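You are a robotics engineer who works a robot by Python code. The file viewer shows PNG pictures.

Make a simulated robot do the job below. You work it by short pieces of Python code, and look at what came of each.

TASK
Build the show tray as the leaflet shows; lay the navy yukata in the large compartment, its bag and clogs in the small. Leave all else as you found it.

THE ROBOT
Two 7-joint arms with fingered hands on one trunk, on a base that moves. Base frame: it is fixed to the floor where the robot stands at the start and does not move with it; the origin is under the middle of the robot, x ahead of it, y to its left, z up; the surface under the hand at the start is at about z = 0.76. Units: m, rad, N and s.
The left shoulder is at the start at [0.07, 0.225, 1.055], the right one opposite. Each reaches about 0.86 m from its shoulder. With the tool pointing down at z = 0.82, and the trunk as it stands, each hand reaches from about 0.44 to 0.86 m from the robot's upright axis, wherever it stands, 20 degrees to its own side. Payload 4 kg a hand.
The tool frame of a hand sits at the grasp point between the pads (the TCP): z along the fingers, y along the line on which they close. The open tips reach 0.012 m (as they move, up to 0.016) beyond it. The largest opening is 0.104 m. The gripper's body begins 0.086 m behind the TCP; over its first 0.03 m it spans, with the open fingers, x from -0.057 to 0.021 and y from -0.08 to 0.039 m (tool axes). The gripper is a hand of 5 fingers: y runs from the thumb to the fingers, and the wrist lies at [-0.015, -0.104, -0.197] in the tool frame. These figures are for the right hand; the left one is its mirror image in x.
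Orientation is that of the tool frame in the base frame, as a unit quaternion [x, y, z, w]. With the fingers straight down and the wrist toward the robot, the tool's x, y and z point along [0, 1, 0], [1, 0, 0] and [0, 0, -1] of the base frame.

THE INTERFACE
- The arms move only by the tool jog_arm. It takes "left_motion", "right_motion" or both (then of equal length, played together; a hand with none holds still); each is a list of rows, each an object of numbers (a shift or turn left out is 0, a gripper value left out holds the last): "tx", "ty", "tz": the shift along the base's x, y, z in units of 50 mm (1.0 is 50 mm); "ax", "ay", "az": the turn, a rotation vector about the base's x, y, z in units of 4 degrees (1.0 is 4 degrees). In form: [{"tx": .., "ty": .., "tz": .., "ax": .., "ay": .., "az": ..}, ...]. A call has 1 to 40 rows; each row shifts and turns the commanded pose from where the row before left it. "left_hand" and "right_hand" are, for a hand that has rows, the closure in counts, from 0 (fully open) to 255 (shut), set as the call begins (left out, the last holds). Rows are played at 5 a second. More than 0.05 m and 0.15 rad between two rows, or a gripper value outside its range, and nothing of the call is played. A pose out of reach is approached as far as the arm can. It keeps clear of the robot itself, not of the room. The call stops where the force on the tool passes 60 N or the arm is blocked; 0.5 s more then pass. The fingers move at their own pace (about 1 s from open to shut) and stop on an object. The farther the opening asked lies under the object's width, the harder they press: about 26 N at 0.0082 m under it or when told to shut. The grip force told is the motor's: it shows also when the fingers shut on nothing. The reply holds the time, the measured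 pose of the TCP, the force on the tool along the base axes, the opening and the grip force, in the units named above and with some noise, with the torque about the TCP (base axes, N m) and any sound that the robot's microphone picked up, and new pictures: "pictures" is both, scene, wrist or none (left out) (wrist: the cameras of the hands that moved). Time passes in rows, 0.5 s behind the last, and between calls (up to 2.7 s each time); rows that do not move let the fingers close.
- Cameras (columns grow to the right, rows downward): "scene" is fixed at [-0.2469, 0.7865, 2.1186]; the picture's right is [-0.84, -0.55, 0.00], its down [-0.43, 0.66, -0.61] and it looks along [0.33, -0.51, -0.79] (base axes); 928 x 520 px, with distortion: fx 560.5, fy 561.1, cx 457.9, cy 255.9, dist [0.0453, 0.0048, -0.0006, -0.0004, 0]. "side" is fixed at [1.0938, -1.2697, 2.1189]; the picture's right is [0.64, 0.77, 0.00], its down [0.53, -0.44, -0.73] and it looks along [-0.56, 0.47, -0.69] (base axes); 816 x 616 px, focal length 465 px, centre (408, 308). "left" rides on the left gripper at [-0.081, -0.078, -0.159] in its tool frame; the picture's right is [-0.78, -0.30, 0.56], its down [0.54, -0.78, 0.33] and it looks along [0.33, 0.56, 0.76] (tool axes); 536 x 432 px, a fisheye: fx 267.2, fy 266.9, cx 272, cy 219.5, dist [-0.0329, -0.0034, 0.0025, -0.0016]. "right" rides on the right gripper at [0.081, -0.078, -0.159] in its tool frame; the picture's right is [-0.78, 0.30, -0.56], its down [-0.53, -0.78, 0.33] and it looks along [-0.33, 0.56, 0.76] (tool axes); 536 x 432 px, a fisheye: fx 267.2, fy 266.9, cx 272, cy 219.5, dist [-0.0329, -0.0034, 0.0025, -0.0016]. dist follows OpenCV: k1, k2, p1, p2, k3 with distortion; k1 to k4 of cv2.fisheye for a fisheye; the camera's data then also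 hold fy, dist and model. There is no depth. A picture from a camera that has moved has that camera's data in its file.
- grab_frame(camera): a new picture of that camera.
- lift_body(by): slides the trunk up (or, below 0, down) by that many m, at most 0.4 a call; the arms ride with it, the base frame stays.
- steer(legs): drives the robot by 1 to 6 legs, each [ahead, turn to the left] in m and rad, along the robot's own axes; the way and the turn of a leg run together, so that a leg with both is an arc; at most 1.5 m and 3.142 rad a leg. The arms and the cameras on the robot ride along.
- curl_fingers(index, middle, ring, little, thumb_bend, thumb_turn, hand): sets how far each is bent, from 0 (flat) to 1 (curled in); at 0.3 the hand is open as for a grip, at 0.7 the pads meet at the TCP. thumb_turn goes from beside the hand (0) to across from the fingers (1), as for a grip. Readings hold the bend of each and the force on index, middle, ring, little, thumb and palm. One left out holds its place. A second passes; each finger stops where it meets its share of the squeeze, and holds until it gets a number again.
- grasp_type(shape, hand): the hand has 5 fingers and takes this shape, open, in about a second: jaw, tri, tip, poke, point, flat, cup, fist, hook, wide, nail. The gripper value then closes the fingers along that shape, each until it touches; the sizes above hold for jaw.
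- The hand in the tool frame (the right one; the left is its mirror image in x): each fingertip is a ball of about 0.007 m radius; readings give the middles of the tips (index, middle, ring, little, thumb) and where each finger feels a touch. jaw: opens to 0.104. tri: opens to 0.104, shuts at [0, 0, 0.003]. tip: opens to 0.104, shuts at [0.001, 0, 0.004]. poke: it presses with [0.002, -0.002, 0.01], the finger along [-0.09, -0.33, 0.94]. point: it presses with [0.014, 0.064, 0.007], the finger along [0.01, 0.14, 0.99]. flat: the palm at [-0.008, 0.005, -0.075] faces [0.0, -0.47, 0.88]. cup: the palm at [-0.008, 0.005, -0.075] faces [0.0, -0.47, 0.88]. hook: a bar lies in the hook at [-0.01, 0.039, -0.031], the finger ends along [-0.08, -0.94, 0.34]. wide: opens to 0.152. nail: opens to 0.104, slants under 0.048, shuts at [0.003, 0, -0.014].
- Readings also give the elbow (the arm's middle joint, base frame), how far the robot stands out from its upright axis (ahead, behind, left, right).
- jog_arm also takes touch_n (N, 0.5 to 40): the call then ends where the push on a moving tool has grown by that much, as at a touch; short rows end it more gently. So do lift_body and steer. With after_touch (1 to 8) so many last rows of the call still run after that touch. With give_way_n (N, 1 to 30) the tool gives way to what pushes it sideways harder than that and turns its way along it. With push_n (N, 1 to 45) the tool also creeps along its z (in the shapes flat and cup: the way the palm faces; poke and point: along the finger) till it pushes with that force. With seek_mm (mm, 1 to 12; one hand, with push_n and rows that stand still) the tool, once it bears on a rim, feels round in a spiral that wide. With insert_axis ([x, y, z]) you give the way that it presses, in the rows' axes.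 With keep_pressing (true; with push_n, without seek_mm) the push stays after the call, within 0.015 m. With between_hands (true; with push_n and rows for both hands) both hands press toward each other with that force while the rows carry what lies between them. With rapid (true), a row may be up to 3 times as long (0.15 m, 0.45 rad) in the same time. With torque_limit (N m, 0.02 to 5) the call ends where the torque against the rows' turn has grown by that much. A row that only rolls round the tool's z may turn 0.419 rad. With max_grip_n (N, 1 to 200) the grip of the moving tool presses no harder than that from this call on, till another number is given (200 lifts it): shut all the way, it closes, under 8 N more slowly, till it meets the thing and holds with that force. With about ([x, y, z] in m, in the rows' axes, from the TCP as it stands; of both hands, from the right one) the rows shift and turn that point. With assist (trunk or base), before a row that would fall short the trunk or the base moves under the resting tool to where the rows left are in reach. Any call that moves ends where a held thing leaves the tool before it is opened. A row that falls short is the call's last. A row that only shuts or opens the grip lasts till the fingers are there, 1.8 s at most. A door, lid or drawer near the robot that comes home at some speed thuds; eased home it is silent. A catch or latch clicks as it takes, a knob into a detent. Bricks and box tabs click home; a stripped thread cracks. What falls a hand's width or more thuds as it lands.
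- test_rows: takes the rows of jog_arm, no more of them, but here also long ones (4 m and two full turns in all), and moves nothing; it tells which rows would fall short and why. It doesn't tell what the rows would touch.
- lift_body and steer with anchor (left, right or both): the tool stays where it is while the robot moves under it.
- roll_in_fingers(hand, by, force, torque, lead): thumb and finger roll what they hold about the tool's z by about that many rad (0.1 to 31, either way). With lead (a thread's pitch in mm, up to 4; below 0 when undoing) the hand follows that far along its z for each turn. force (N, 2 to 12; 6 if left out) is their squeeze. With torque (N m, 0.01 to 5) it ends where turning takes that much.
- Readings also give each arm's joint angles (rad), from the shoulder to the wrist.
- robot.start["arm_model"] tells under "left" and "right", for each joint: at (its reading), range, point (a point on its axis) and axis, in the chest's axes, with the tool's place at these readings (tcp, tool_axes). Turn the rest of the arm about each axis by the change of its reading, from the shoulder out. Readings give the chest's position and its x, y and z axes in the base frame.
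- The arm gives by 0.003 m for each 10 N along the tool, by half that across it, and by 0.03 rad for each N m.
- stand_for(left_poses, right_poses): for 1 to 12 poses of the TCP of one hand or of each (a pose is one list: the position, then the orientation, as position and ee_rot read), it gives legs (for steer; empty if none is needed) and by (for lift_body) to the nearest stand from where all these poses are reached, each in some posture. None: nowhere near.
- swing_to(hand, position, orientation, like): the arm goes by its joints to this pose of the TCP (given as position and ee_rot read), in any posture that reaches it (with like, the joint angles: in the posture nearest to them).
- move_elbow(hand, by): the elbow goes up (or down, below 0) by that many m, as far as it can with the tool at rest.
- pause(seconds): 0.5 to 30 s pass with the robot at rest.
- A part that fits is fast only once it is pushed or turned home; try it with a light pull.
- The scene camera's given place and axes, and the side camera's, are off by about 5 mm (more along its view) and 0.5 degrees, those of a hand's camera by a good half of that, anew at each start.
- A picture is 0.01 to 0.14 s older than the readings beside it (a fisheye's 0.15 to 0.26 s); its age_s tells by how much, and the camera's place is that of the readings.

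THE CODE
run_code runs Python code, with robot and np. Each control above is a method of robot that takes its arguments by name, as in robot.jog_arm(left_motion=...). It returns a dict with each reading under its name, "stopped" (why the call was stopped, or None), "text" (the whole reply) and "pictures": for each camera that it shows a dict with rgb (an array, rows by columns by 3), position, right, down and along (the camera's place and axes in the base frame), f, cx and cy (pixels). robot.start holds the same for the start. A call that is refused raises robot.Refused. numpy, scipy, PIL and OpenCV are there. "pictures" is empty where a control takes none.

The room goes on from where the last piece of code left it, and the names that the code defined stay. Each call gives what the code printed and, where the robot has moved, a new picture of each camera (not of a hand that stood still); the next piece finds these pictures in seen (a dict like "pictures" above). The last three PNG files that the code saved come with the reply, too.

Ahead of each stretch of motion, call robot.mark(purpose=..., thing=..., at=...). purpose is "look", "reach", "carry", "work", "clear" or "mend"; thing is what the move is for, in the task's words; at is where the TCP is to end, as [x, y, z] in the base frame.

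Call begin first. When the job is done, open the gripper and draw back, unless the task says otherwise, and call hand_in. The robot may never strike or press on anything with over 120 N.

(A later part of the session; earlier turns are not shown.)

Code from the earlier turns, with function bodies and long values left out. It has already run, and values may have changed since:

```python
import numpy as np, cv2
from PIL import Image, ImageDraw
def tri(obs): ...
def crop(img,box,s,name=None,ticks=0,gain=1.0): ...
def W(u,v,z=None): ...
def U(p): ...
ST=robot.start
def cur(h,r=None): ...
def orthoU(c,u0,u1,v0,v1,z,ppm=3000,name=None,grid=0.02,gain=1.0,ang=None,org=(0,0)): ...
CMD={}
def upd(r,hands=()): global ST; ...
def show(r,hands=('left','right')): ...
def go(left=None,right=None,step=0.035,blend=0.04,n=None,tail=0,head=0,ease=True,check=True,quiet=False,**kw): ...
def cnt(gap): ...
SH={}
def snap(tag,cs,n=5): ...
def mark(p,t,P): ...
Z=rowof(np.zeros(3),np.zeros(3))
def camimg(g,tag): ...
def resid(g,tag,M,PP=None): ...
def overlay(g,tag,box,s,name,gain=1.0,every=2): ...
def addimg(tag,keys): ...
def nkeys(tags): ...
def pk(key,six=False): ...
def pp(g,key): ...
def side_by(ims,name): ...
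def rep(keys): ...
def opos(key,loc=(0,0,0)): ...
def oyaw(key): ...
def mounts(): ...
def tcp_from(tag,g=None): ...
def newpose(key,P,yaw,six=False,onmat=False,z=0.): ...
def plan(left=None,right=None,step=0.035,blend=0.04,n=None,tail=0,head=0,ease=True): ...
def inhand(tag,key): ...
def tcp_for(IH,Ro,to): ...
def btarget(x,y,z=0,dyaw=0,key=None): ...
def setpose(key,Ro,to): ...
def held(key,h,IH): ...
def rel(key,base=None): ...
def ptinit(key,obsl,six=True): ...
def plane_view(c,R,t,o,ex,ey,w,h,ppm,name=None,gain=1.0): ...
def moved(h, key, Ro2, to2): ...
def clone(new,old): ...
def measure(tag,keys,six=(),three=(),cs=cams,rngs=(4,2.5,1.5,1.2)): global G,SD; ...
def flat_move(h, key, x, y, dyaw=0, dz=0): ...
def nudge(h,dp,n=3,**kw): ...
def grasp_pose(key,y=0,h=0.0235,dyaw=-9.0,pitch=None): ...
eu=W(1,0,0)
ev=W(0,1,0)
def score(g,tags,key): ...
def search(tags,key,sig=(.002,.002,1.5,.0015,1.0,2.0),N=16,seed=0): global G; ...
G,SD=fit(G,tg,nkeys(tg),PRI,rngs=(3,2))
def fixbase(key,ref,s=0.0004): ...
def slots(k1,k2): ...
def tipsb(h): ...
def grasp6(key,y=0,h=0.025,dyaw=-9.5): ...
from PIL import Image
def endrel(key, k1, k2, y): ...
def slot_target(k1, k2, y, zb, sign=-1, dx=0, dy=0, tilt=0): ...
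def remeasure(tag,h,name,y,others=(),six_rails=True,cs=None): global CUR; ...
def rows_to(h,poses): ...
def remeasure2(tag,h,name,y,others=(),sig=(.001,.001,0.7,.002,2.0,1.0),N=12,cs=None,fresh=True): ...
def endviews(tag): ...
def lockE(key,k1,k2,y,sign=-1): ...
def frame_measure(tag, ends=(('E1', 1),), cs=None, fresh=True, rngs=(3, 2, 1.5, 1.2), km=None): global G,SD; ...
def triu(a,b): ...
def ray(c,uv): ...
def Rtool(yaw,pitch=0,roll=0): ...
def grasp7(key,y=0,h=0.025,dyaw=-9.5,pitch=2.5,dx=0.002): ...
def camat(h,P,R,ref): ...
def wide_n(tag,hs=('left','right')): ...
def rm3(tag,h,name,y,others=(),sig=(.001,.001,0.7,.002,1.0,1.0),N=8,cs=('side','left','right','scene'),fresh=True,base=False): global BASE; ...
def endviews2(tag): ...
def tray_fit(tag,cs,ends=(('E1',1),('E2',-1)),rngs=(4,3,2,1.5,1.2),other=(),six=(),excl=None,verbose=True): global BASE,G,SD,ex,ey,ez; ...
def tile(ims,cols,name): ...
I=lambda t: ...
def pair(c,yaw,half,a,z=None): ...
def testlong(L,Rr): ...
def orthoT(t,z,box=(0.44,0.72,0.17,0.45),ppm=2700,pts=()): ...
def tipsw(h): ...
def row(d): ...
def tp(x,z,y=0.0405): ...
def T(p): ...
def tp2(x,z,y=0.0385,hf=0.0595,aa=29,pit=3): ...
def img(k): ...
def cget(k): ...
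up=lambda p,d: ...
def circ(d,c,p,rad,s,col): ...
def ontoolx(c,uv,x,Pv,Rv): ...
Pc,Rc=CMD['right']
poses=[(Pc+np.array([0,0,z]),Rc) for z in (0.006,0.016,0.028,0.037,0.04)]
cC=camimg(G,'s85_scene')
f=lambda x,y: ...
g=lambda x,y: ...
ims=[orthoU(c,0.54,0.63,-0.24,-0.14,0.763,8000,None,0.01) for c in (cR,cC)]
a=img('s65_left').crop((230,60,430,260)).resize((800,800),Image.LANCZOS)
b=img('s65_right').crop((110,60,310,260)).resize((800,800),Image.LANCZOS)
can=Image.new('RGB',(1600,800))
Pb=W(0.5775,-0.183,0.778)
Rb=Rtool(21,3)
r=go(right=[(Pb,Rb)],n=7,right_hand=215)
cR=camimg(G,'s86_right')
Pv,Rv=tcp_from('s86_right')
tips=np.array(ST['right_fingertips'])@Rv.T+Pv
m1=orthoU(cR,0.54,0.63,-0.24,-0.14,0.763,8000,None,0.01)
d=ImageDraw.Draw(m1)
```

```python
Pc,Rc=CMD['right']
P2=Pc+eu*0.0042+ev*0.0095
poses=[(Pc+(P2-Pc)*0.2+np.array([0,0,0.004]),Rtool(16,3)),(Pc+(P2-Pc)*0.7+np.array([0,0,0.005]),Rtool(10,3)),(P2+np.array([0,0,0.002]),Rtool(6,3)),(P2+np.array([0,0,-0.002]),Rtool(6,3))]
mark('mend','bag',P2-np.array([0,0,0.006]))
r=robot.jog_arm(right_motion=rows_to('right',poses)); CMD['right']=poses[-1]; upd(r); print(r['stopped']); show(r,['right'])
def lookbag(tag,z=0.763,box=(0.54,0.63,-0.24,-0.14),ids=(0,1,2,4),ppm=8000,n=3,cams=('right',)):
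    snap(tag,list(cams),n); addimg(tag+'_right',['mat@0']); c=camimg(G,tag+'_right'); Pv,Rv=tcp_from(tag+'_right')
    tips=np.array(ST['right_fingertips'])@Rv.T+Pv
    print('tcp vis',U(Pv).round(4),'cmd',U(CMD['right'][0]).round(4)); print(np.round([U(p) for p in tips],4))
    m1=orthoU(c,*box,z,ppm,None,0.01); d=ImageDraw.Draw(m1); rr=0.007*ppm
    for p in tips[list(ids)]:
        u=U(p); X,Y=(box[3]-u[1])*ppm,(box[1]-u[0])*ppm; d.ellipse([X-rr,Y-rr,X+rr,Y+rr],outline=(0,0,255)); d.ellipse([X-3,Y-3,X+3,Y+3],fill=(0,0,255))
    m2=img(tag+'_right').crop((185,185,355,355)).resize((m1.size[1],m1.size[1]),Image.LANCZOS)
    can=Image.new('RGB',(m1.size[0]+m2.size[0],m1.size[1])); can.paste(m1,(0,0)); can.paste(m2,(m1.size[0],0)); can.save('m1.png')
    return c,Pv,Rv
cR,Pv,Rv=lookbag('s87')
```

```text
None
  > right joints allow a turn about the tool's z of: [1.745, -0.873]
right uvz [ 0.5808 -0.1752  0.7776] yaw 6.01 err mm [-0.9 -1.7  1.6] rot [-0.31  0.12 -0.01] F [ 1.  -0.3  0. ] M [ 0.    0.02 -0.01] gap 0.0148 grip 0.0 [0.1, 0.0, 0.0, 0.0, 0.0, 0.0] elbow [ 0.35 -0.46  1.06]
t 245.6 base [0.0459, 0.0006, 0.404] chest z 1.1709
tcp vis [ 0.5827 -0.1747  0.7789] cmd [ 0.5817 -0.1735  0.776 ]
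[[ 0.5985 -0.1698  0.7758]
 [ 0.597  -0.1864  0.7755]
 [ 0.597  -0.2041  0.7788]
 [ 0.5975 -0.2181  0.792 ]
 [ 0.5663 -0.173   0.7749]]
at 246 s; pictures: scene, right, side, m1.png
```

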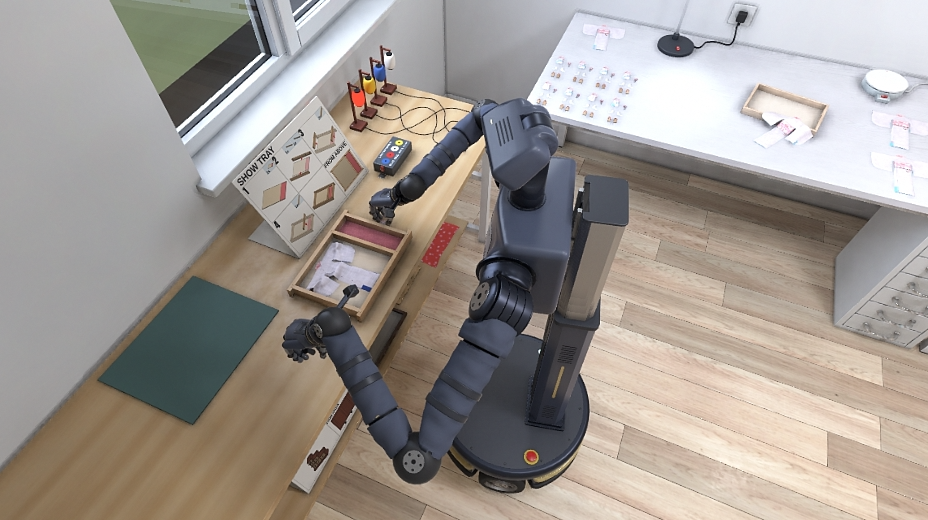

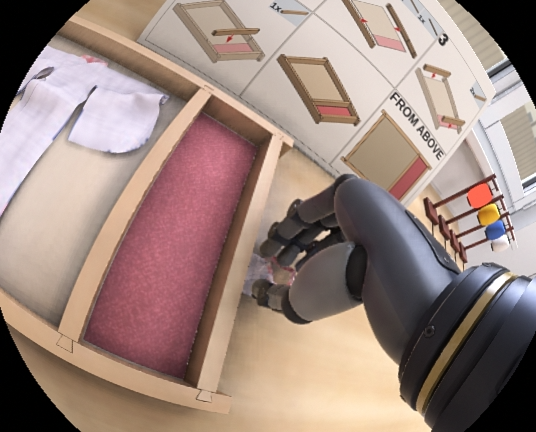

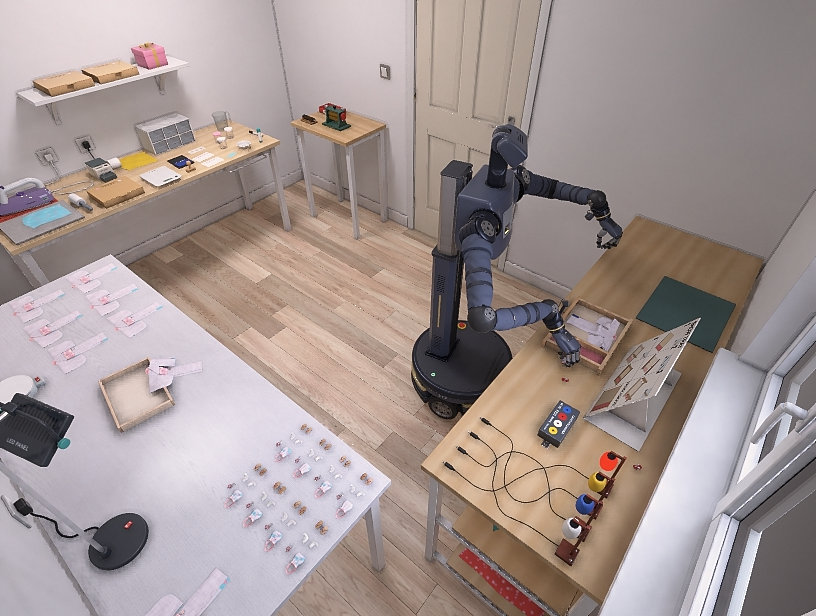

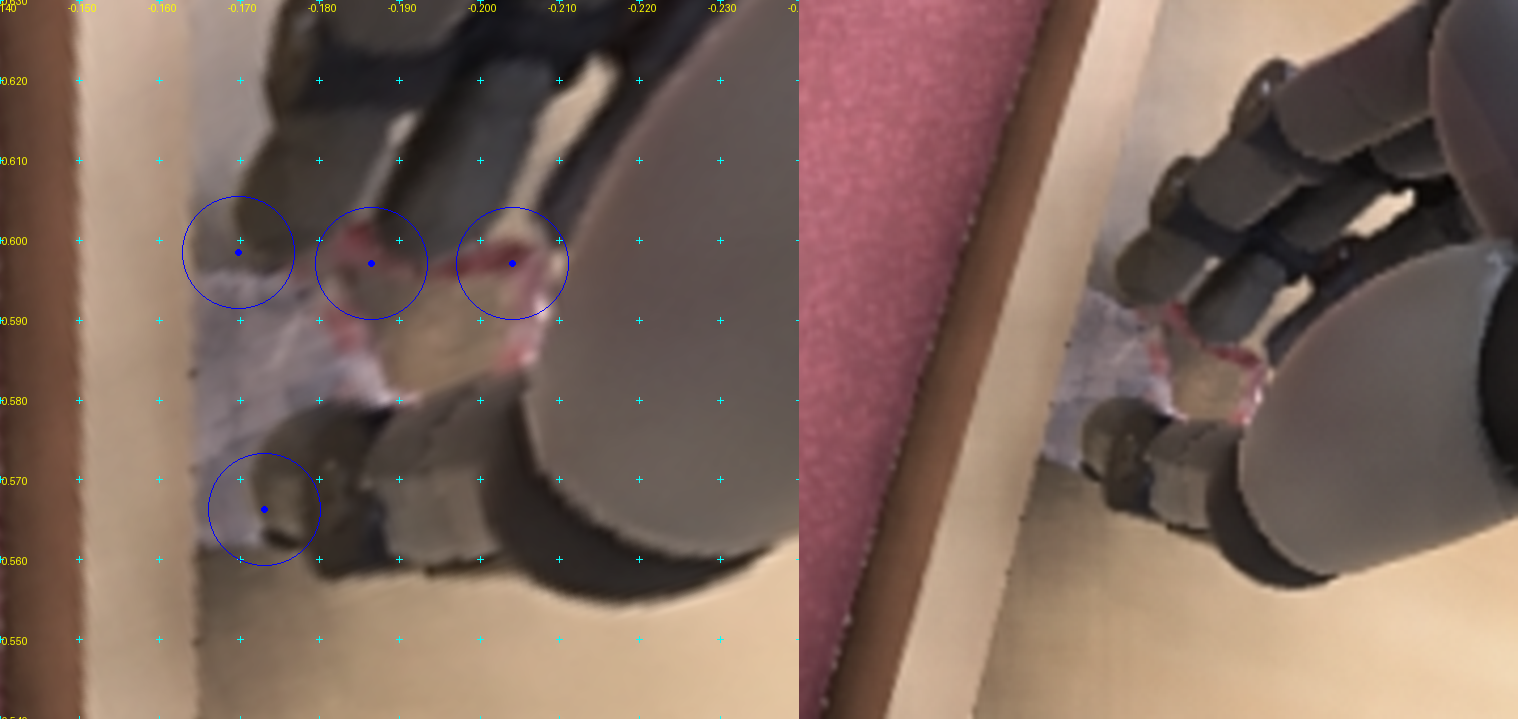

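```python
rows=[row(-eu*0.0015+np.array([0,0,-0.002])),row(-eu*0.001+np.array([0,0,-0.002]))]+[Z]*6
r=robot.jog_arm(right_motion=rows,push_n=4); upd(r); print(r['stopped']); show(r,['right']); print(r.get('right_mean force'),r['right_fingertips'])
CMD['right']=(CMD['right'][0]-eu*0.0025,CMD['right'][1]); CMD['right'][0][2]=cur('right')[0][2]-0.0025
cR,Pv,Rv=lookbag('s88')
```

```text
None
  > right joints allow a turn about the tool's z of: [1.745, -0.873]
right uvz [ 0.5786 -0.1753  0.7728] yaw 6.00 err mm [-3.1 -1.8 -3.2] rot [-0.15  0.1  -0.  ] F [-0.2 -0.9  4.1] M [-0.01  0.04  0.04] gap 0.0164 grip 0.0 [0.0, 0.0, 0.0, 0.1, 3.5, 0.1] elbow [ 0.35 -0.46  1.06]
t 247.4 base [0.0459, 0.0006, 0.404] chest z 1.1709
[-0.1, -0.48, 4.46] [[0.0061, 0.0152, 0.0038], [-0.0106, 0.015, 0.0042], [-0.0282, 0.0165, 0.001], [-0.0422, 0.0187, -0.012], [-0.0007, -0.0158, 0.0032]]
tcp vis [ 0.5801 -0.1734  0.774 ] cmd [ 0.5792 -0.1735  0.7703]
[[ 0.5958 -0.1684  0.7709]
 [ 0.5944 -0.1851  0.7705]
 [ 0.5945 -0.2027  0.7738]
 [ 0.595  -0.2168  0.7869]
 [ 0.5644 -0.173   0.77  ]]
at 247 s; pictures: scene, right, side, m1.png
```

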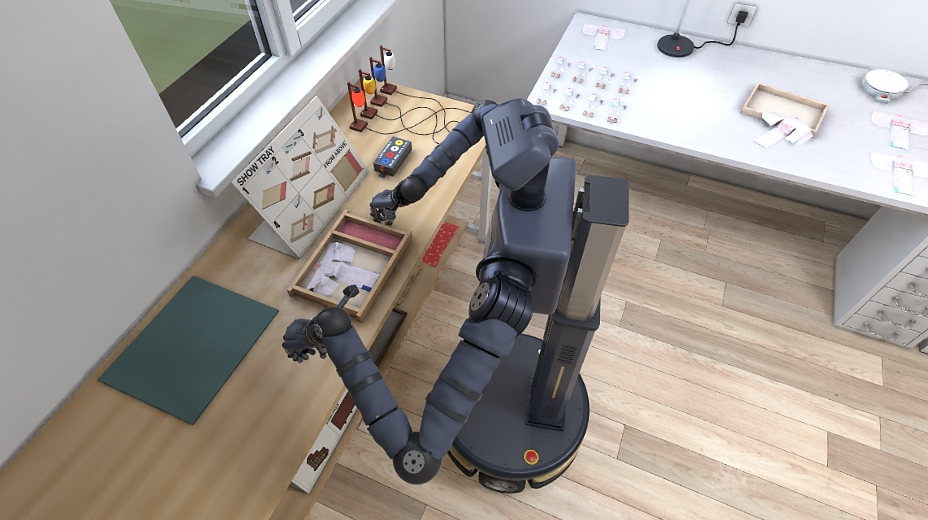

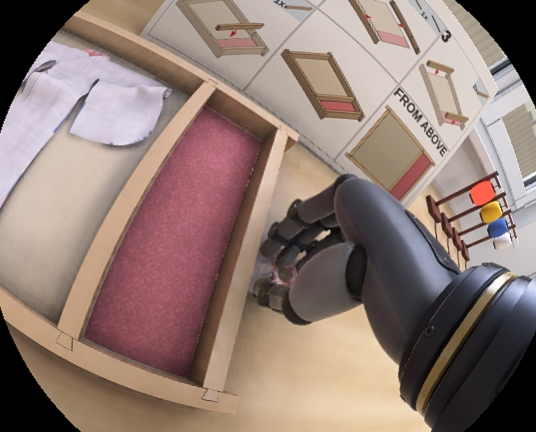

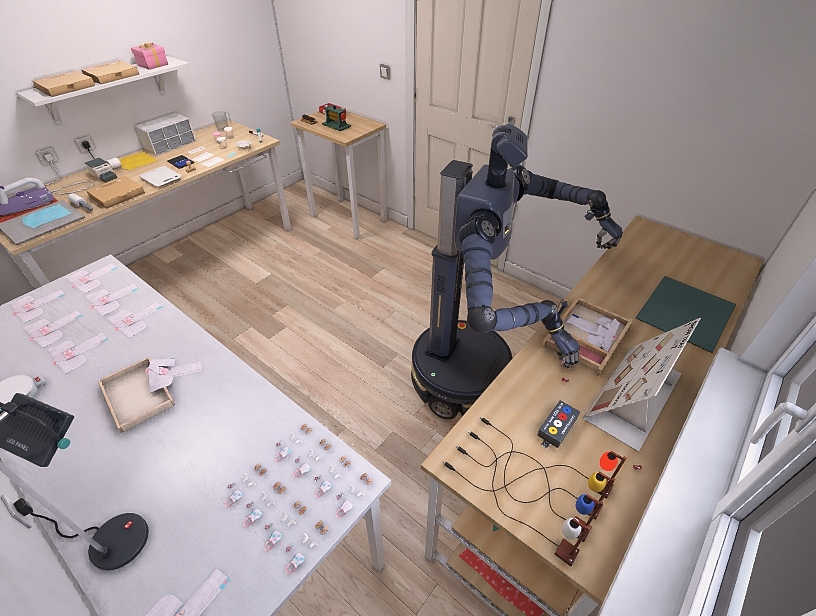

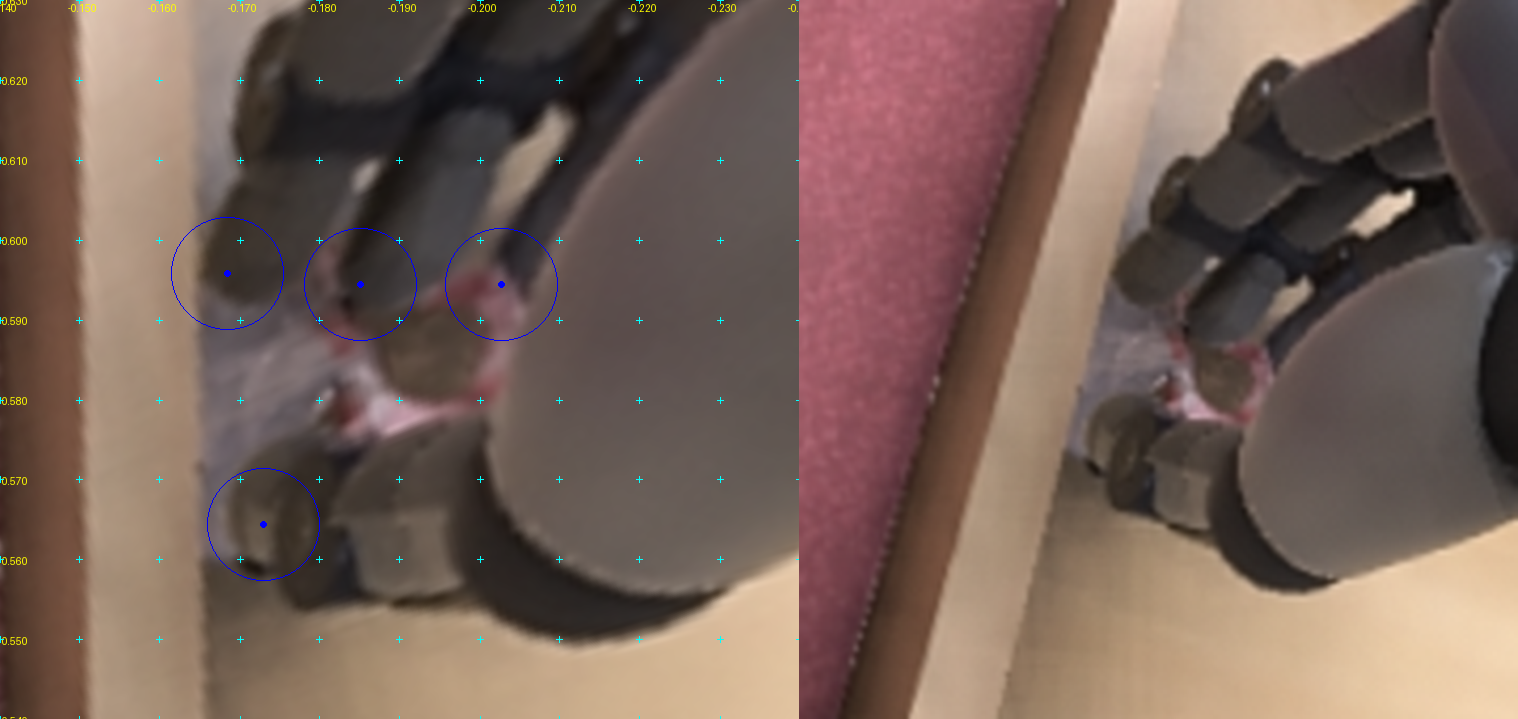

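```python
r=robot.jog_arm(right_motion=[Z]*4,right_hand=255,push_n=4); upd(r); print(r['stopped']); show(r,['right']); print(r.get('right_mean force'),r['right_fingertips'],r['right_bend'])
CMD['right'][0][2]=cur('right')[0][2]-0.0025
cR,Pv,Rv=lookbag('s89')
```

```text
None
  > right joints allow a turn about the tool's z of: [1.745, -0.873]
right uvz [ 0.5792 -0.1751  0.773 ] yaw 6.00 err mm [-0.  -1.6  2.7] rot [-0.15  0.1  -0.  ] F [0.1 1.1 1.9] M [0.02 0.01 0.01] gap 0.0002 grip 25.8 [0.0, 0.1, 0.1, 0.0, 0.0, 0.0] elbow [ 0.35 -0.46  1.06]
t 248.7 base [0.0459, 0.0006, 0.404] chest z 1.1709
[-1.08, -0.14, 3.96] [[0.0064, 0.0033, 0.0045], [-0.011, 0.0028, 0.0048], [-0.0279, -0.0002, 0.0012], [-0.0435, 0.0013, -0.012], [-0.0002, -0.0043, 0.0037]] [0.7, 0.71, 0.72, 0.72, 0.7, 1.0]
tcp vis [ 0.58   -0.1737  0.7739] cmd [ 0.5792 -0.1735  0.7705]
[[ 0.5839 -0.1676  0.7695]
 [ 0.5822 -0.1849  0.7692]
 [ 0.5778 -0.2015  0.7727]
 [ 0.5775 -0.2171  0.786 ]
 [ 0.5759 -0.1736  0.77  ]]
at 249 s; pictures: scene, right, side, m1.png
```

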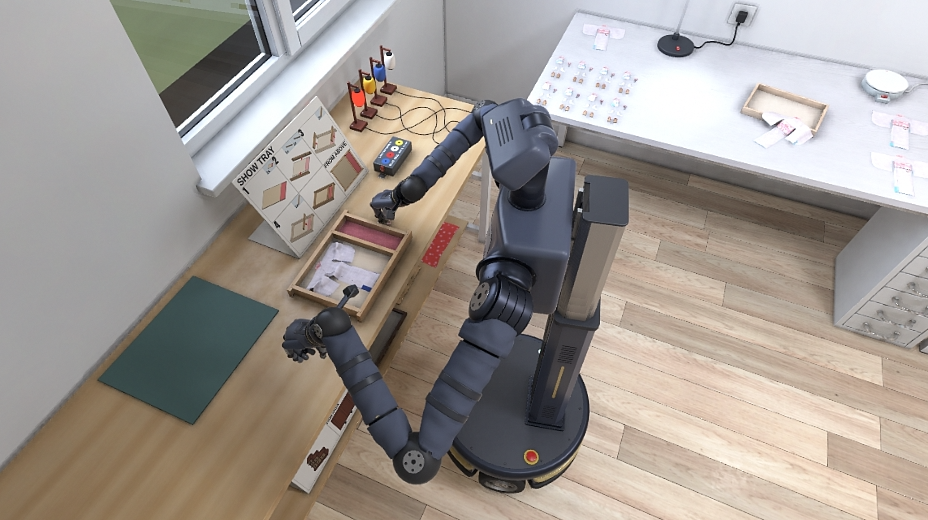

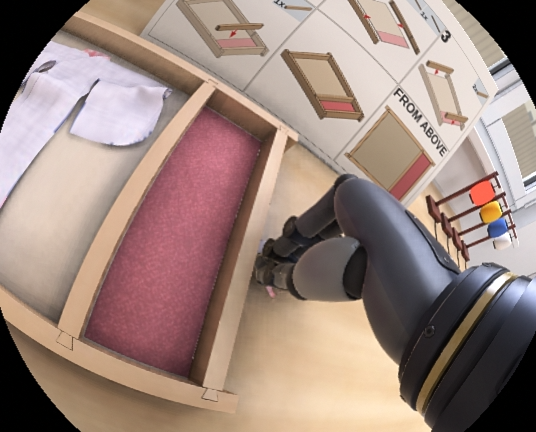

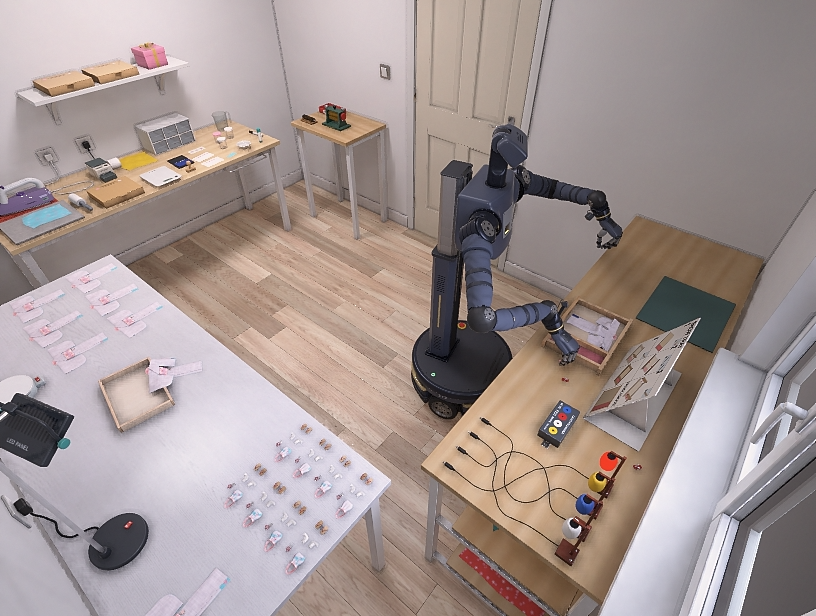

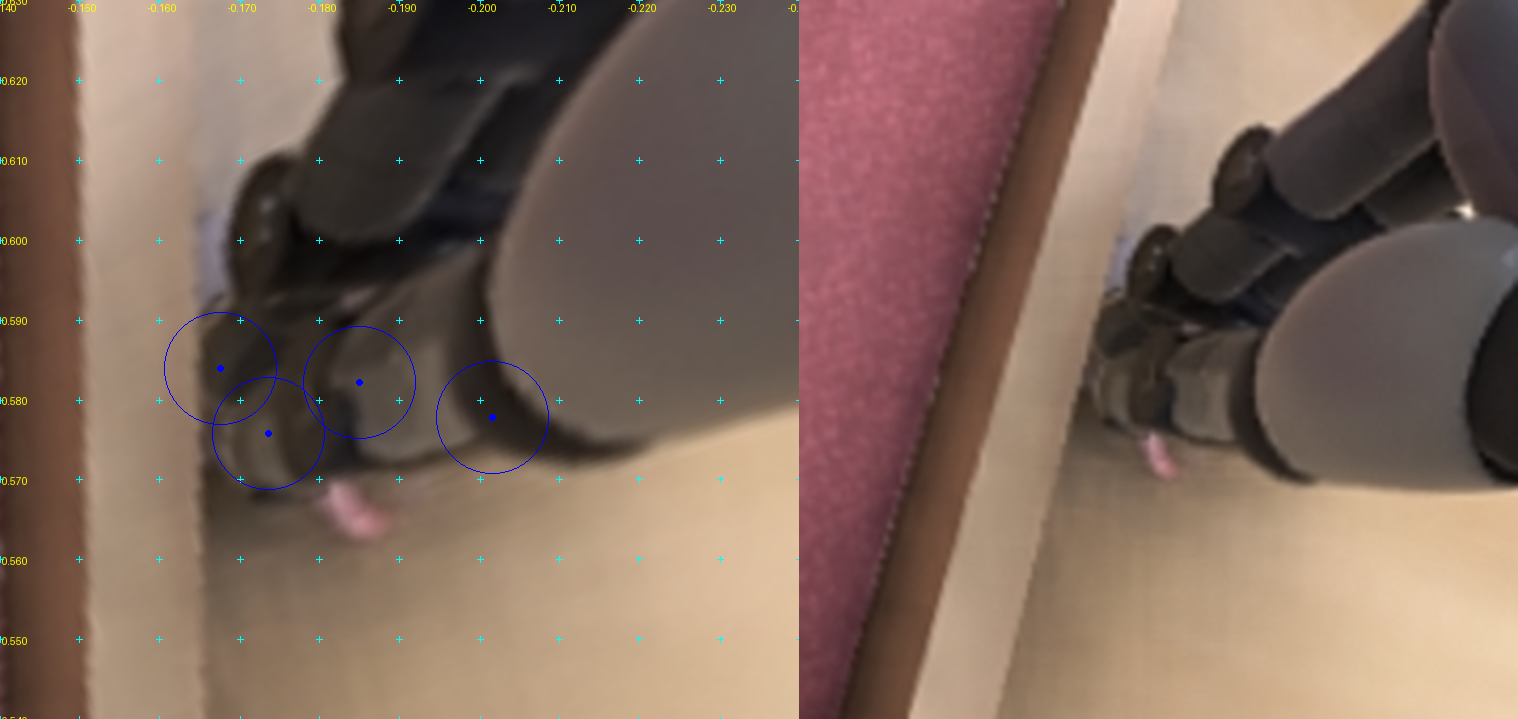

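```python
Pc,Rc=CMD['right']
mark('carry','bag',Pc+np.array([0,0,0.05]))
poses=[(Pc+np.array([0,0,z])-ev*z*0.2,Rc) for z in (0.004,0.010,0.018,0.027,0.036,0.044,0.048)]
r=robot.jog_arm(right_motion=rows_to('right',poses)); CMD['right']=poses[-1]; upd(r); print(r['stopped']); show(r,['right']); print(r['right_fingertips'])
cR,Pv,Rv=lookbag('s90',cams=('right','scene','side'))
a=img('s90_side').crop((530,310,610,400)).resize((800,900),Image.LANCZOS); b=img('s90_scene').crop((345,160,425,250)).resize((800,900),Image.LANCZOS)
can=Image.new('RGB',(1600,900)); can.paste(a,(0,0)); can.paste(b,(800,0)); can.save('m2.png')
```

```text
None
  > right joints allow a turn about the tool's z of: [1.745, -4.189]
right uvz [ 0.5797 -0.1846  0.8193] yaw 6.01 err mm [ 0.5 -1.5  0.8] rot [-0.31  0.12 -0.01] F [-0.3 -0.   0.4] M [ 0.02 -0.   -0.01] gap 0.0002 grip 26.3 [0.1, 0.0, 0.0, 0.0, 0.0, 0.0] elbow [ 0.34 -0.47  1.08]
t 250.9 base [0.0459, 0.0006, 0.404] chest z 1.1709
[[0.0059, 0.0013, 0.0042], [-0.0104, -0.0056, -0.0015], [-0.028, 0.0046, 0.0009], [-0.0424, 0.0059, -0.0117], [-0.0015, 0.0061, -0.0006]]
tcp vis [ 0.5801 -0.1837  0.8213] cmd [ 0.5792 -0.1831  0.8185]
[[ 0.5821 -0.1779  0.8172]
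 [ 0.5737 -0.1937  0.8226]
 [ 0.5827 -0.212   0.8207]
 [ 0.5823 -0.2264  0.8334]
 [ 0.586  -0.1856  0.8222]]
at 252 s; pictures: scene, right, side, m1.png, m2.png
```

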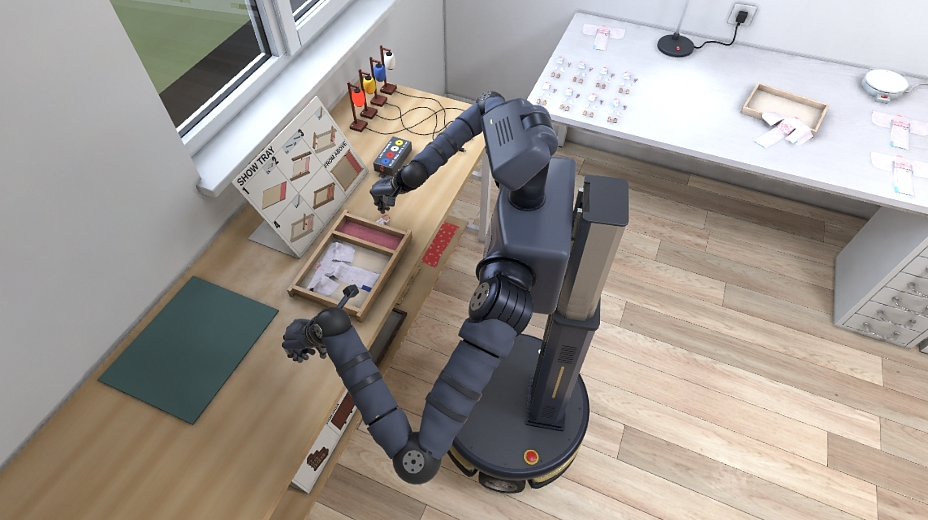

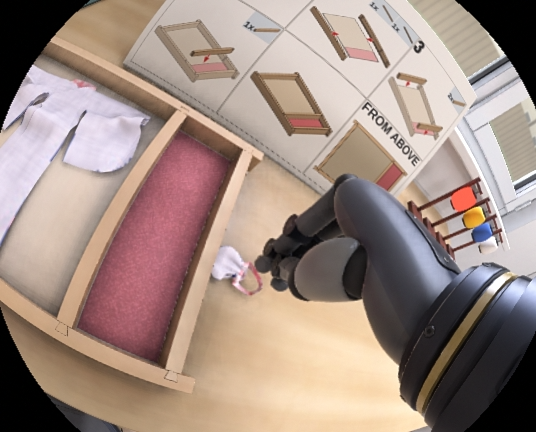

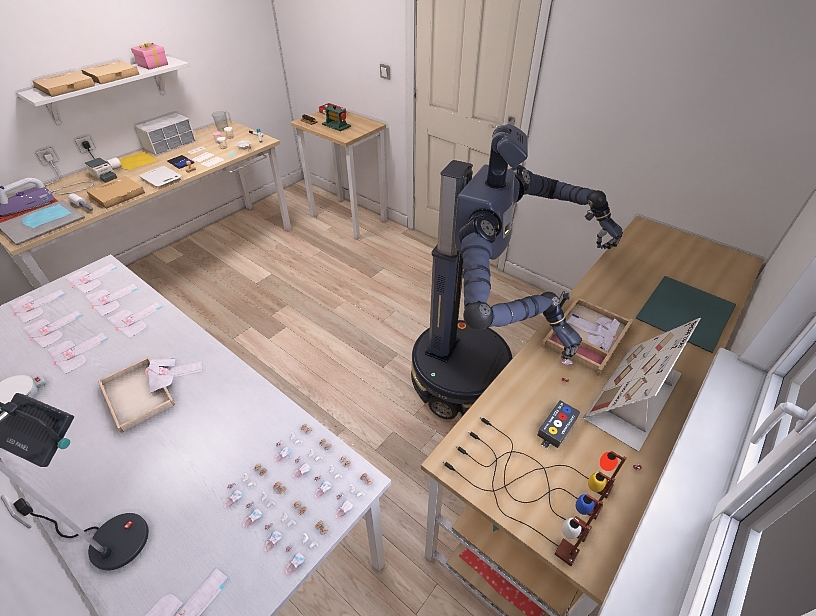

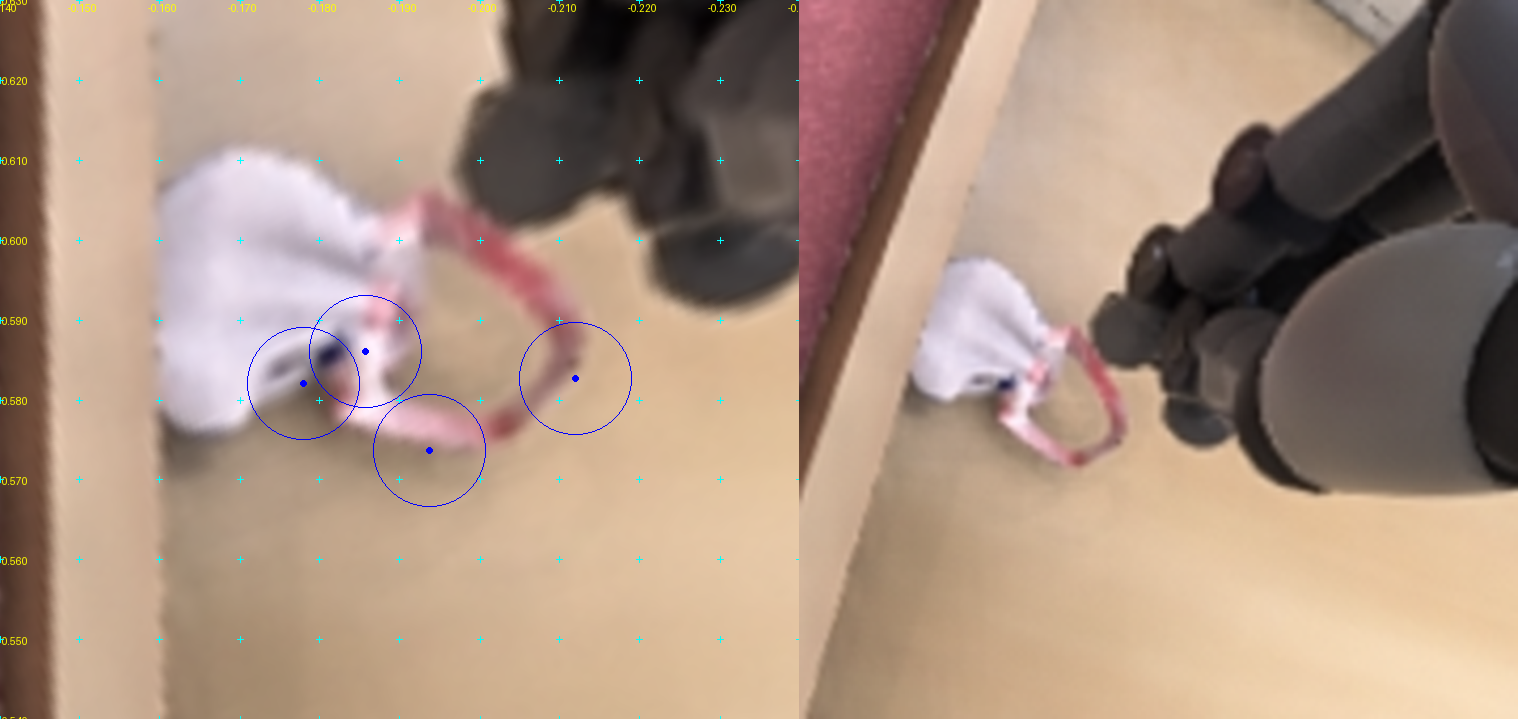

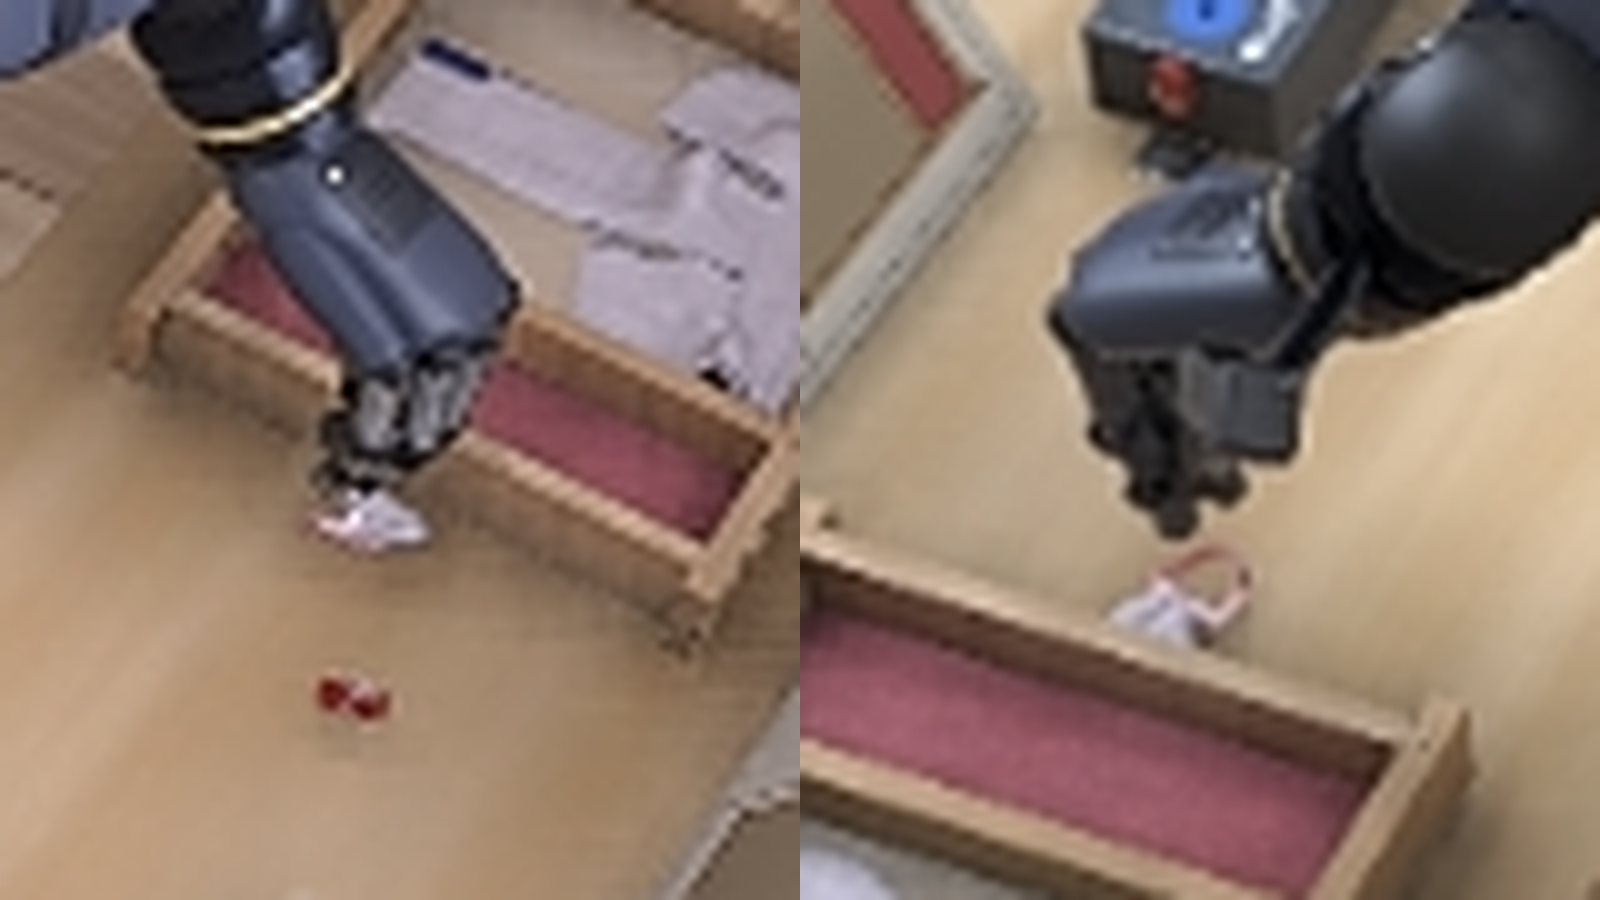

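```python
snap('s91',['right','scene','side'],12); addimg('s91_right',['mat@0'])
cR=camimg(G,'s91_right'); cS=camimg(G,'s91_side'); cC=camimg(G,'s91_scene')
crop(SH['s91_right']['rgb'],(205,235,285,305),14,'m1.png',5)
a=crop(SH['s91_side']['rgb'],(552,348,580,376),30,None,2); b=crop(SH['s91_scene']['rgb'],(370,204,398,232),30,None,2)
can=Image.new('RGB',(a.size[0]*2,a.size[1])); can.paste(a,(0,0)); can.paste(b,(a.size[0],0)); can.save('m2.png')
print(U(cR['position']),U(cS['position']),U(cC['position']))
```

```text
[ 0.4992 -0.0935  0.9752] [ 0.8525 -1.4382  2.1184] [-0.1037  0.8166  2.1222]
at 257 s; pictures: m1.png, m2.png
```

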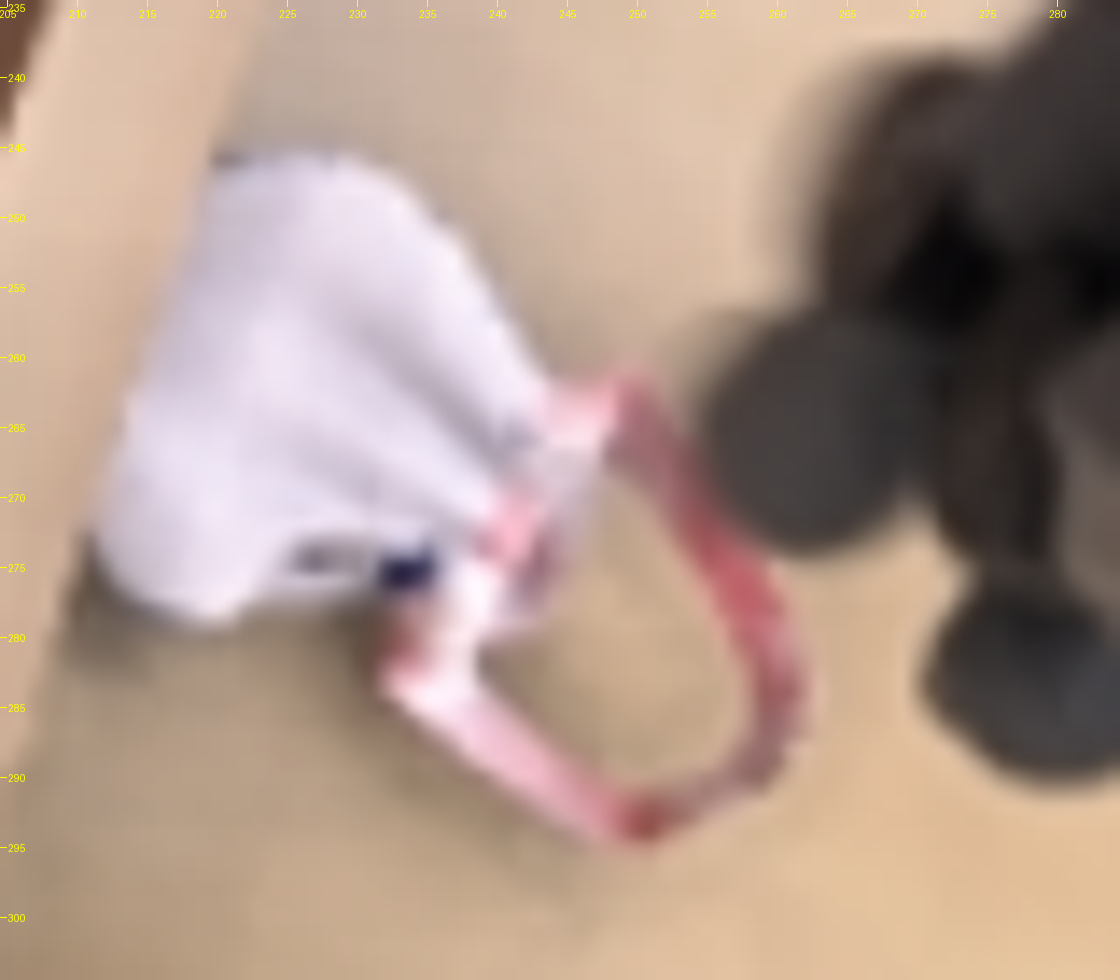

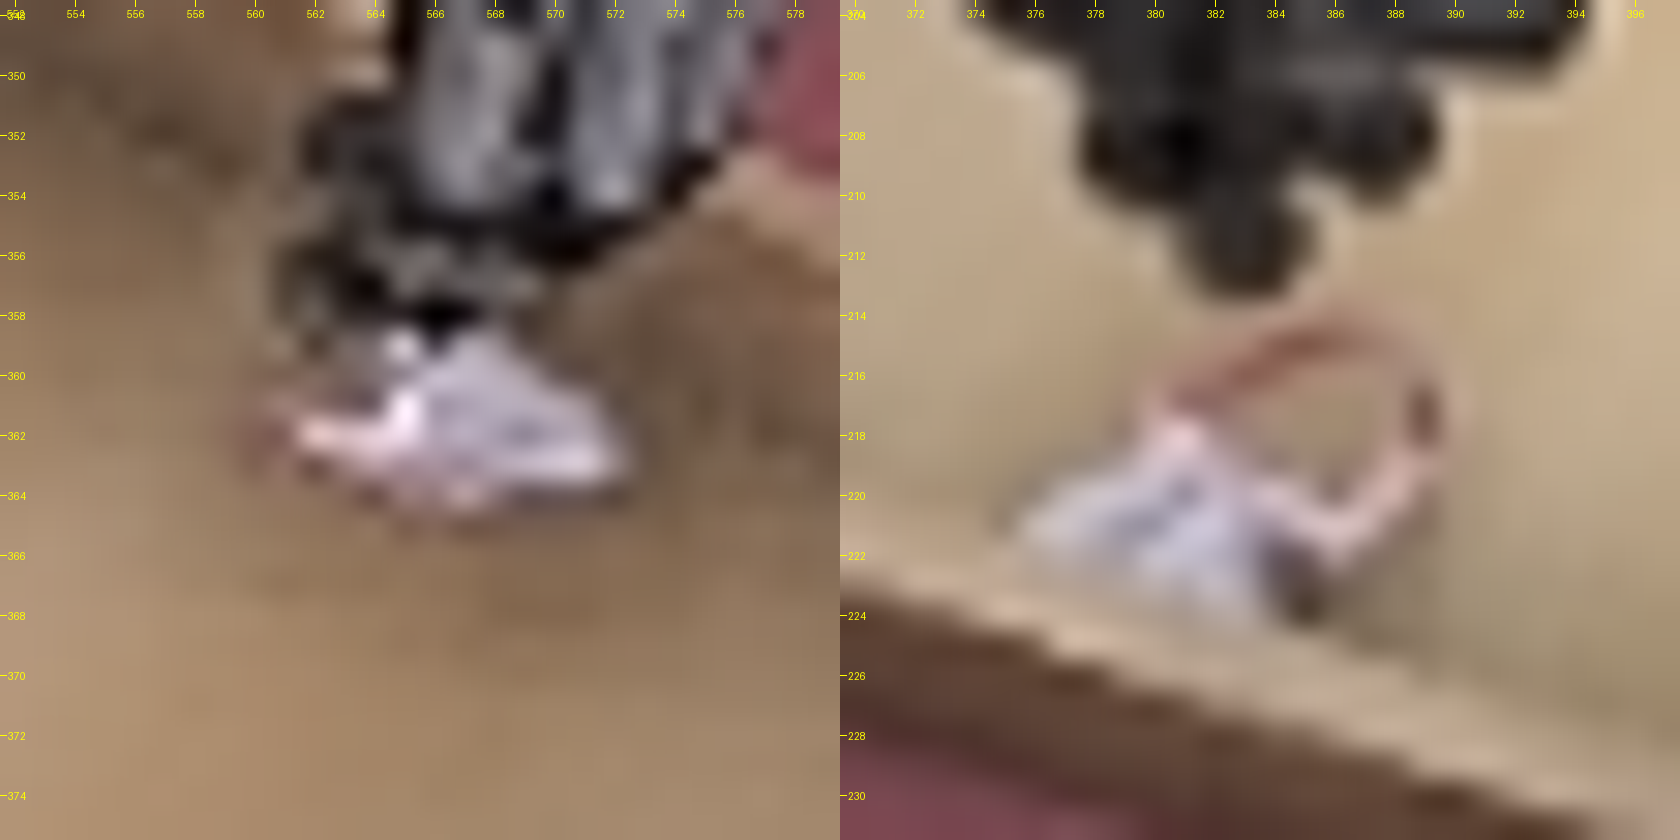

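```python
pts={'near root':((234,283),(386,221.3),(562,362)),'far root':((248.5,263.5),(381,218),(567,364)),'near corner':((250,293),(389,217.3),(560.3,362)),'far mid':((256,275),(383.5,215.7),(564.3,363.5)),'tip':((260,286),(387,215),(561.5,362.7)),'pouch far':((229,247),(376,221),(571.5,363))}
for k,(a,b,c) in pts.items():
    p,res=tri([(cR,a),(cC,b),(cS,c)]); p2,res2=tri([(cR,a),(cS,c)]); p3,res3=tri([(cC,b),(cS,c)])
    print(k,U(p).round(4),np.round(res,1).tolist(),U(p2).round(4),U(p3).round(4))
print(robot.pause.__doc__ if hasattr(robot.pause,'__doc__') else '')
print(SH['s91_right']['st']['right_fingertips'])
```

```text
near root [ 0.5779 -0.1857  0.7625] [[1.2, 2.1], [-0.1, 0.3], [0.5, -0.0]] [ 0.578  -0.185   0.7615] [ 0.5773 -0.187   0.7629]
far root [ 0.5978 -0.1893  0.769 ] [[-1.0, 2.5], [-0.3, -0.3], [0.3, 0.0]] [ 0.5984 -0.1898  0.77  ] [ 0.5966 -0.1891  0.7681]
near corner [ 0.5733 -0.1988  0.7711] [[0.7, 0.7], [-0.2, 0.2], [-0.0, -0.0]] [ 0.5736 -0.1983  0.7706] [ 0.5732 -0.1994  0.7714]
far mid [ 0.5903 -0.1976  0.7737] [[-0.4, 0.8], [0.3, -0.1], [0.5, 0.1]] [ 0.5899 -0.1981  0.774 ] [ 0.5899 -0.1975  0.7733]
tip [ 0.5808 -0.203   0.776 ] [[-0.6, 1.1], [0.2, -0.2], [0.4, 0.1]] [ 0.5806 -0.2035  0.7764] [ 0.5802 -0.2028  0.7756]
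pouch far [ 0.6072 -0.1704  0.7658] [[2.3, 2.5], [-0.6, 0.5], [0.2, -0.2]] [ 0.6079 -0.1687  0.7637] [ 0.6067 -0.1726  0.7664]
None
[[0.0059, 0.0013, 0.0042], [-0.0104, -0.0056, -0.0015], [-0.028, 0.0046, 0.0009], [-0.0424, 0.0059, -0.0117], [-0.0015, 0.0061, -0.0006]]
at 257 s; pictures: none, as the robot has not moved
```

```python
Pb=W(0.5842,-0.1945,0.7728); Rb=Rtool(4,0)
mark('mend','bag',Pb)
r=robot.grasp_type(shape='tip',hand='right'); upd(r)
r=go(right=[(Pb+np.array([0,0,0.02]),Rb),(Pb,Rb)],n=7,blend=0.005,right_hand=cnt(0.035))
print(r['right_fingertips'])
cR,Pv,Rv=lookbag('s92',z=0.770,ids=(0,4))
```

```text
> right joints allow a turn about the tool's z of: [1.92, -0.873]
right uvz [ 0.5847 -0.1971  0.7732] yaw 4.30 err mm [ 0.5 -2.6  0.4] rot [-0.46  0.23  0.3 ] F [-0.3 -0.4 -0.3] M [-0.02 -0.01 -0.01] gap 0.0332 grip 0.1 [0.1, 0.0, 0.0, 0.1, 0.0, 0.0] elbow [ 0.34 -0.47  1.07]
t 259.5 base [0.0459, 0.0006, 0.404] chest z 1.1718
[[0.0002, 0.0235, 0.0047], [-0.0096, -0.0048, -0.0474], [-0.0246, -0.0065, -0.0553], [-0.0369, -0.0077, -0.0625], [-0.0008, -0.0257, 0.0025]]
tcp vis [ 0.5846 -0.1944  0.7748] cmd [ 0.5842 -0.1945  0.7728]
[[ 0.608  -0.1967  0.77  ]
 [ 0.5789 -0.2032  0.8222]
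 [ 0.5756 -0.2179  0.8302]
 [ 0.5731 -0.23    0.8374]
 [ 0.5589 -0.1925  0.7723]]
at 259 s; pictures: scene, right, side, m1.png
```

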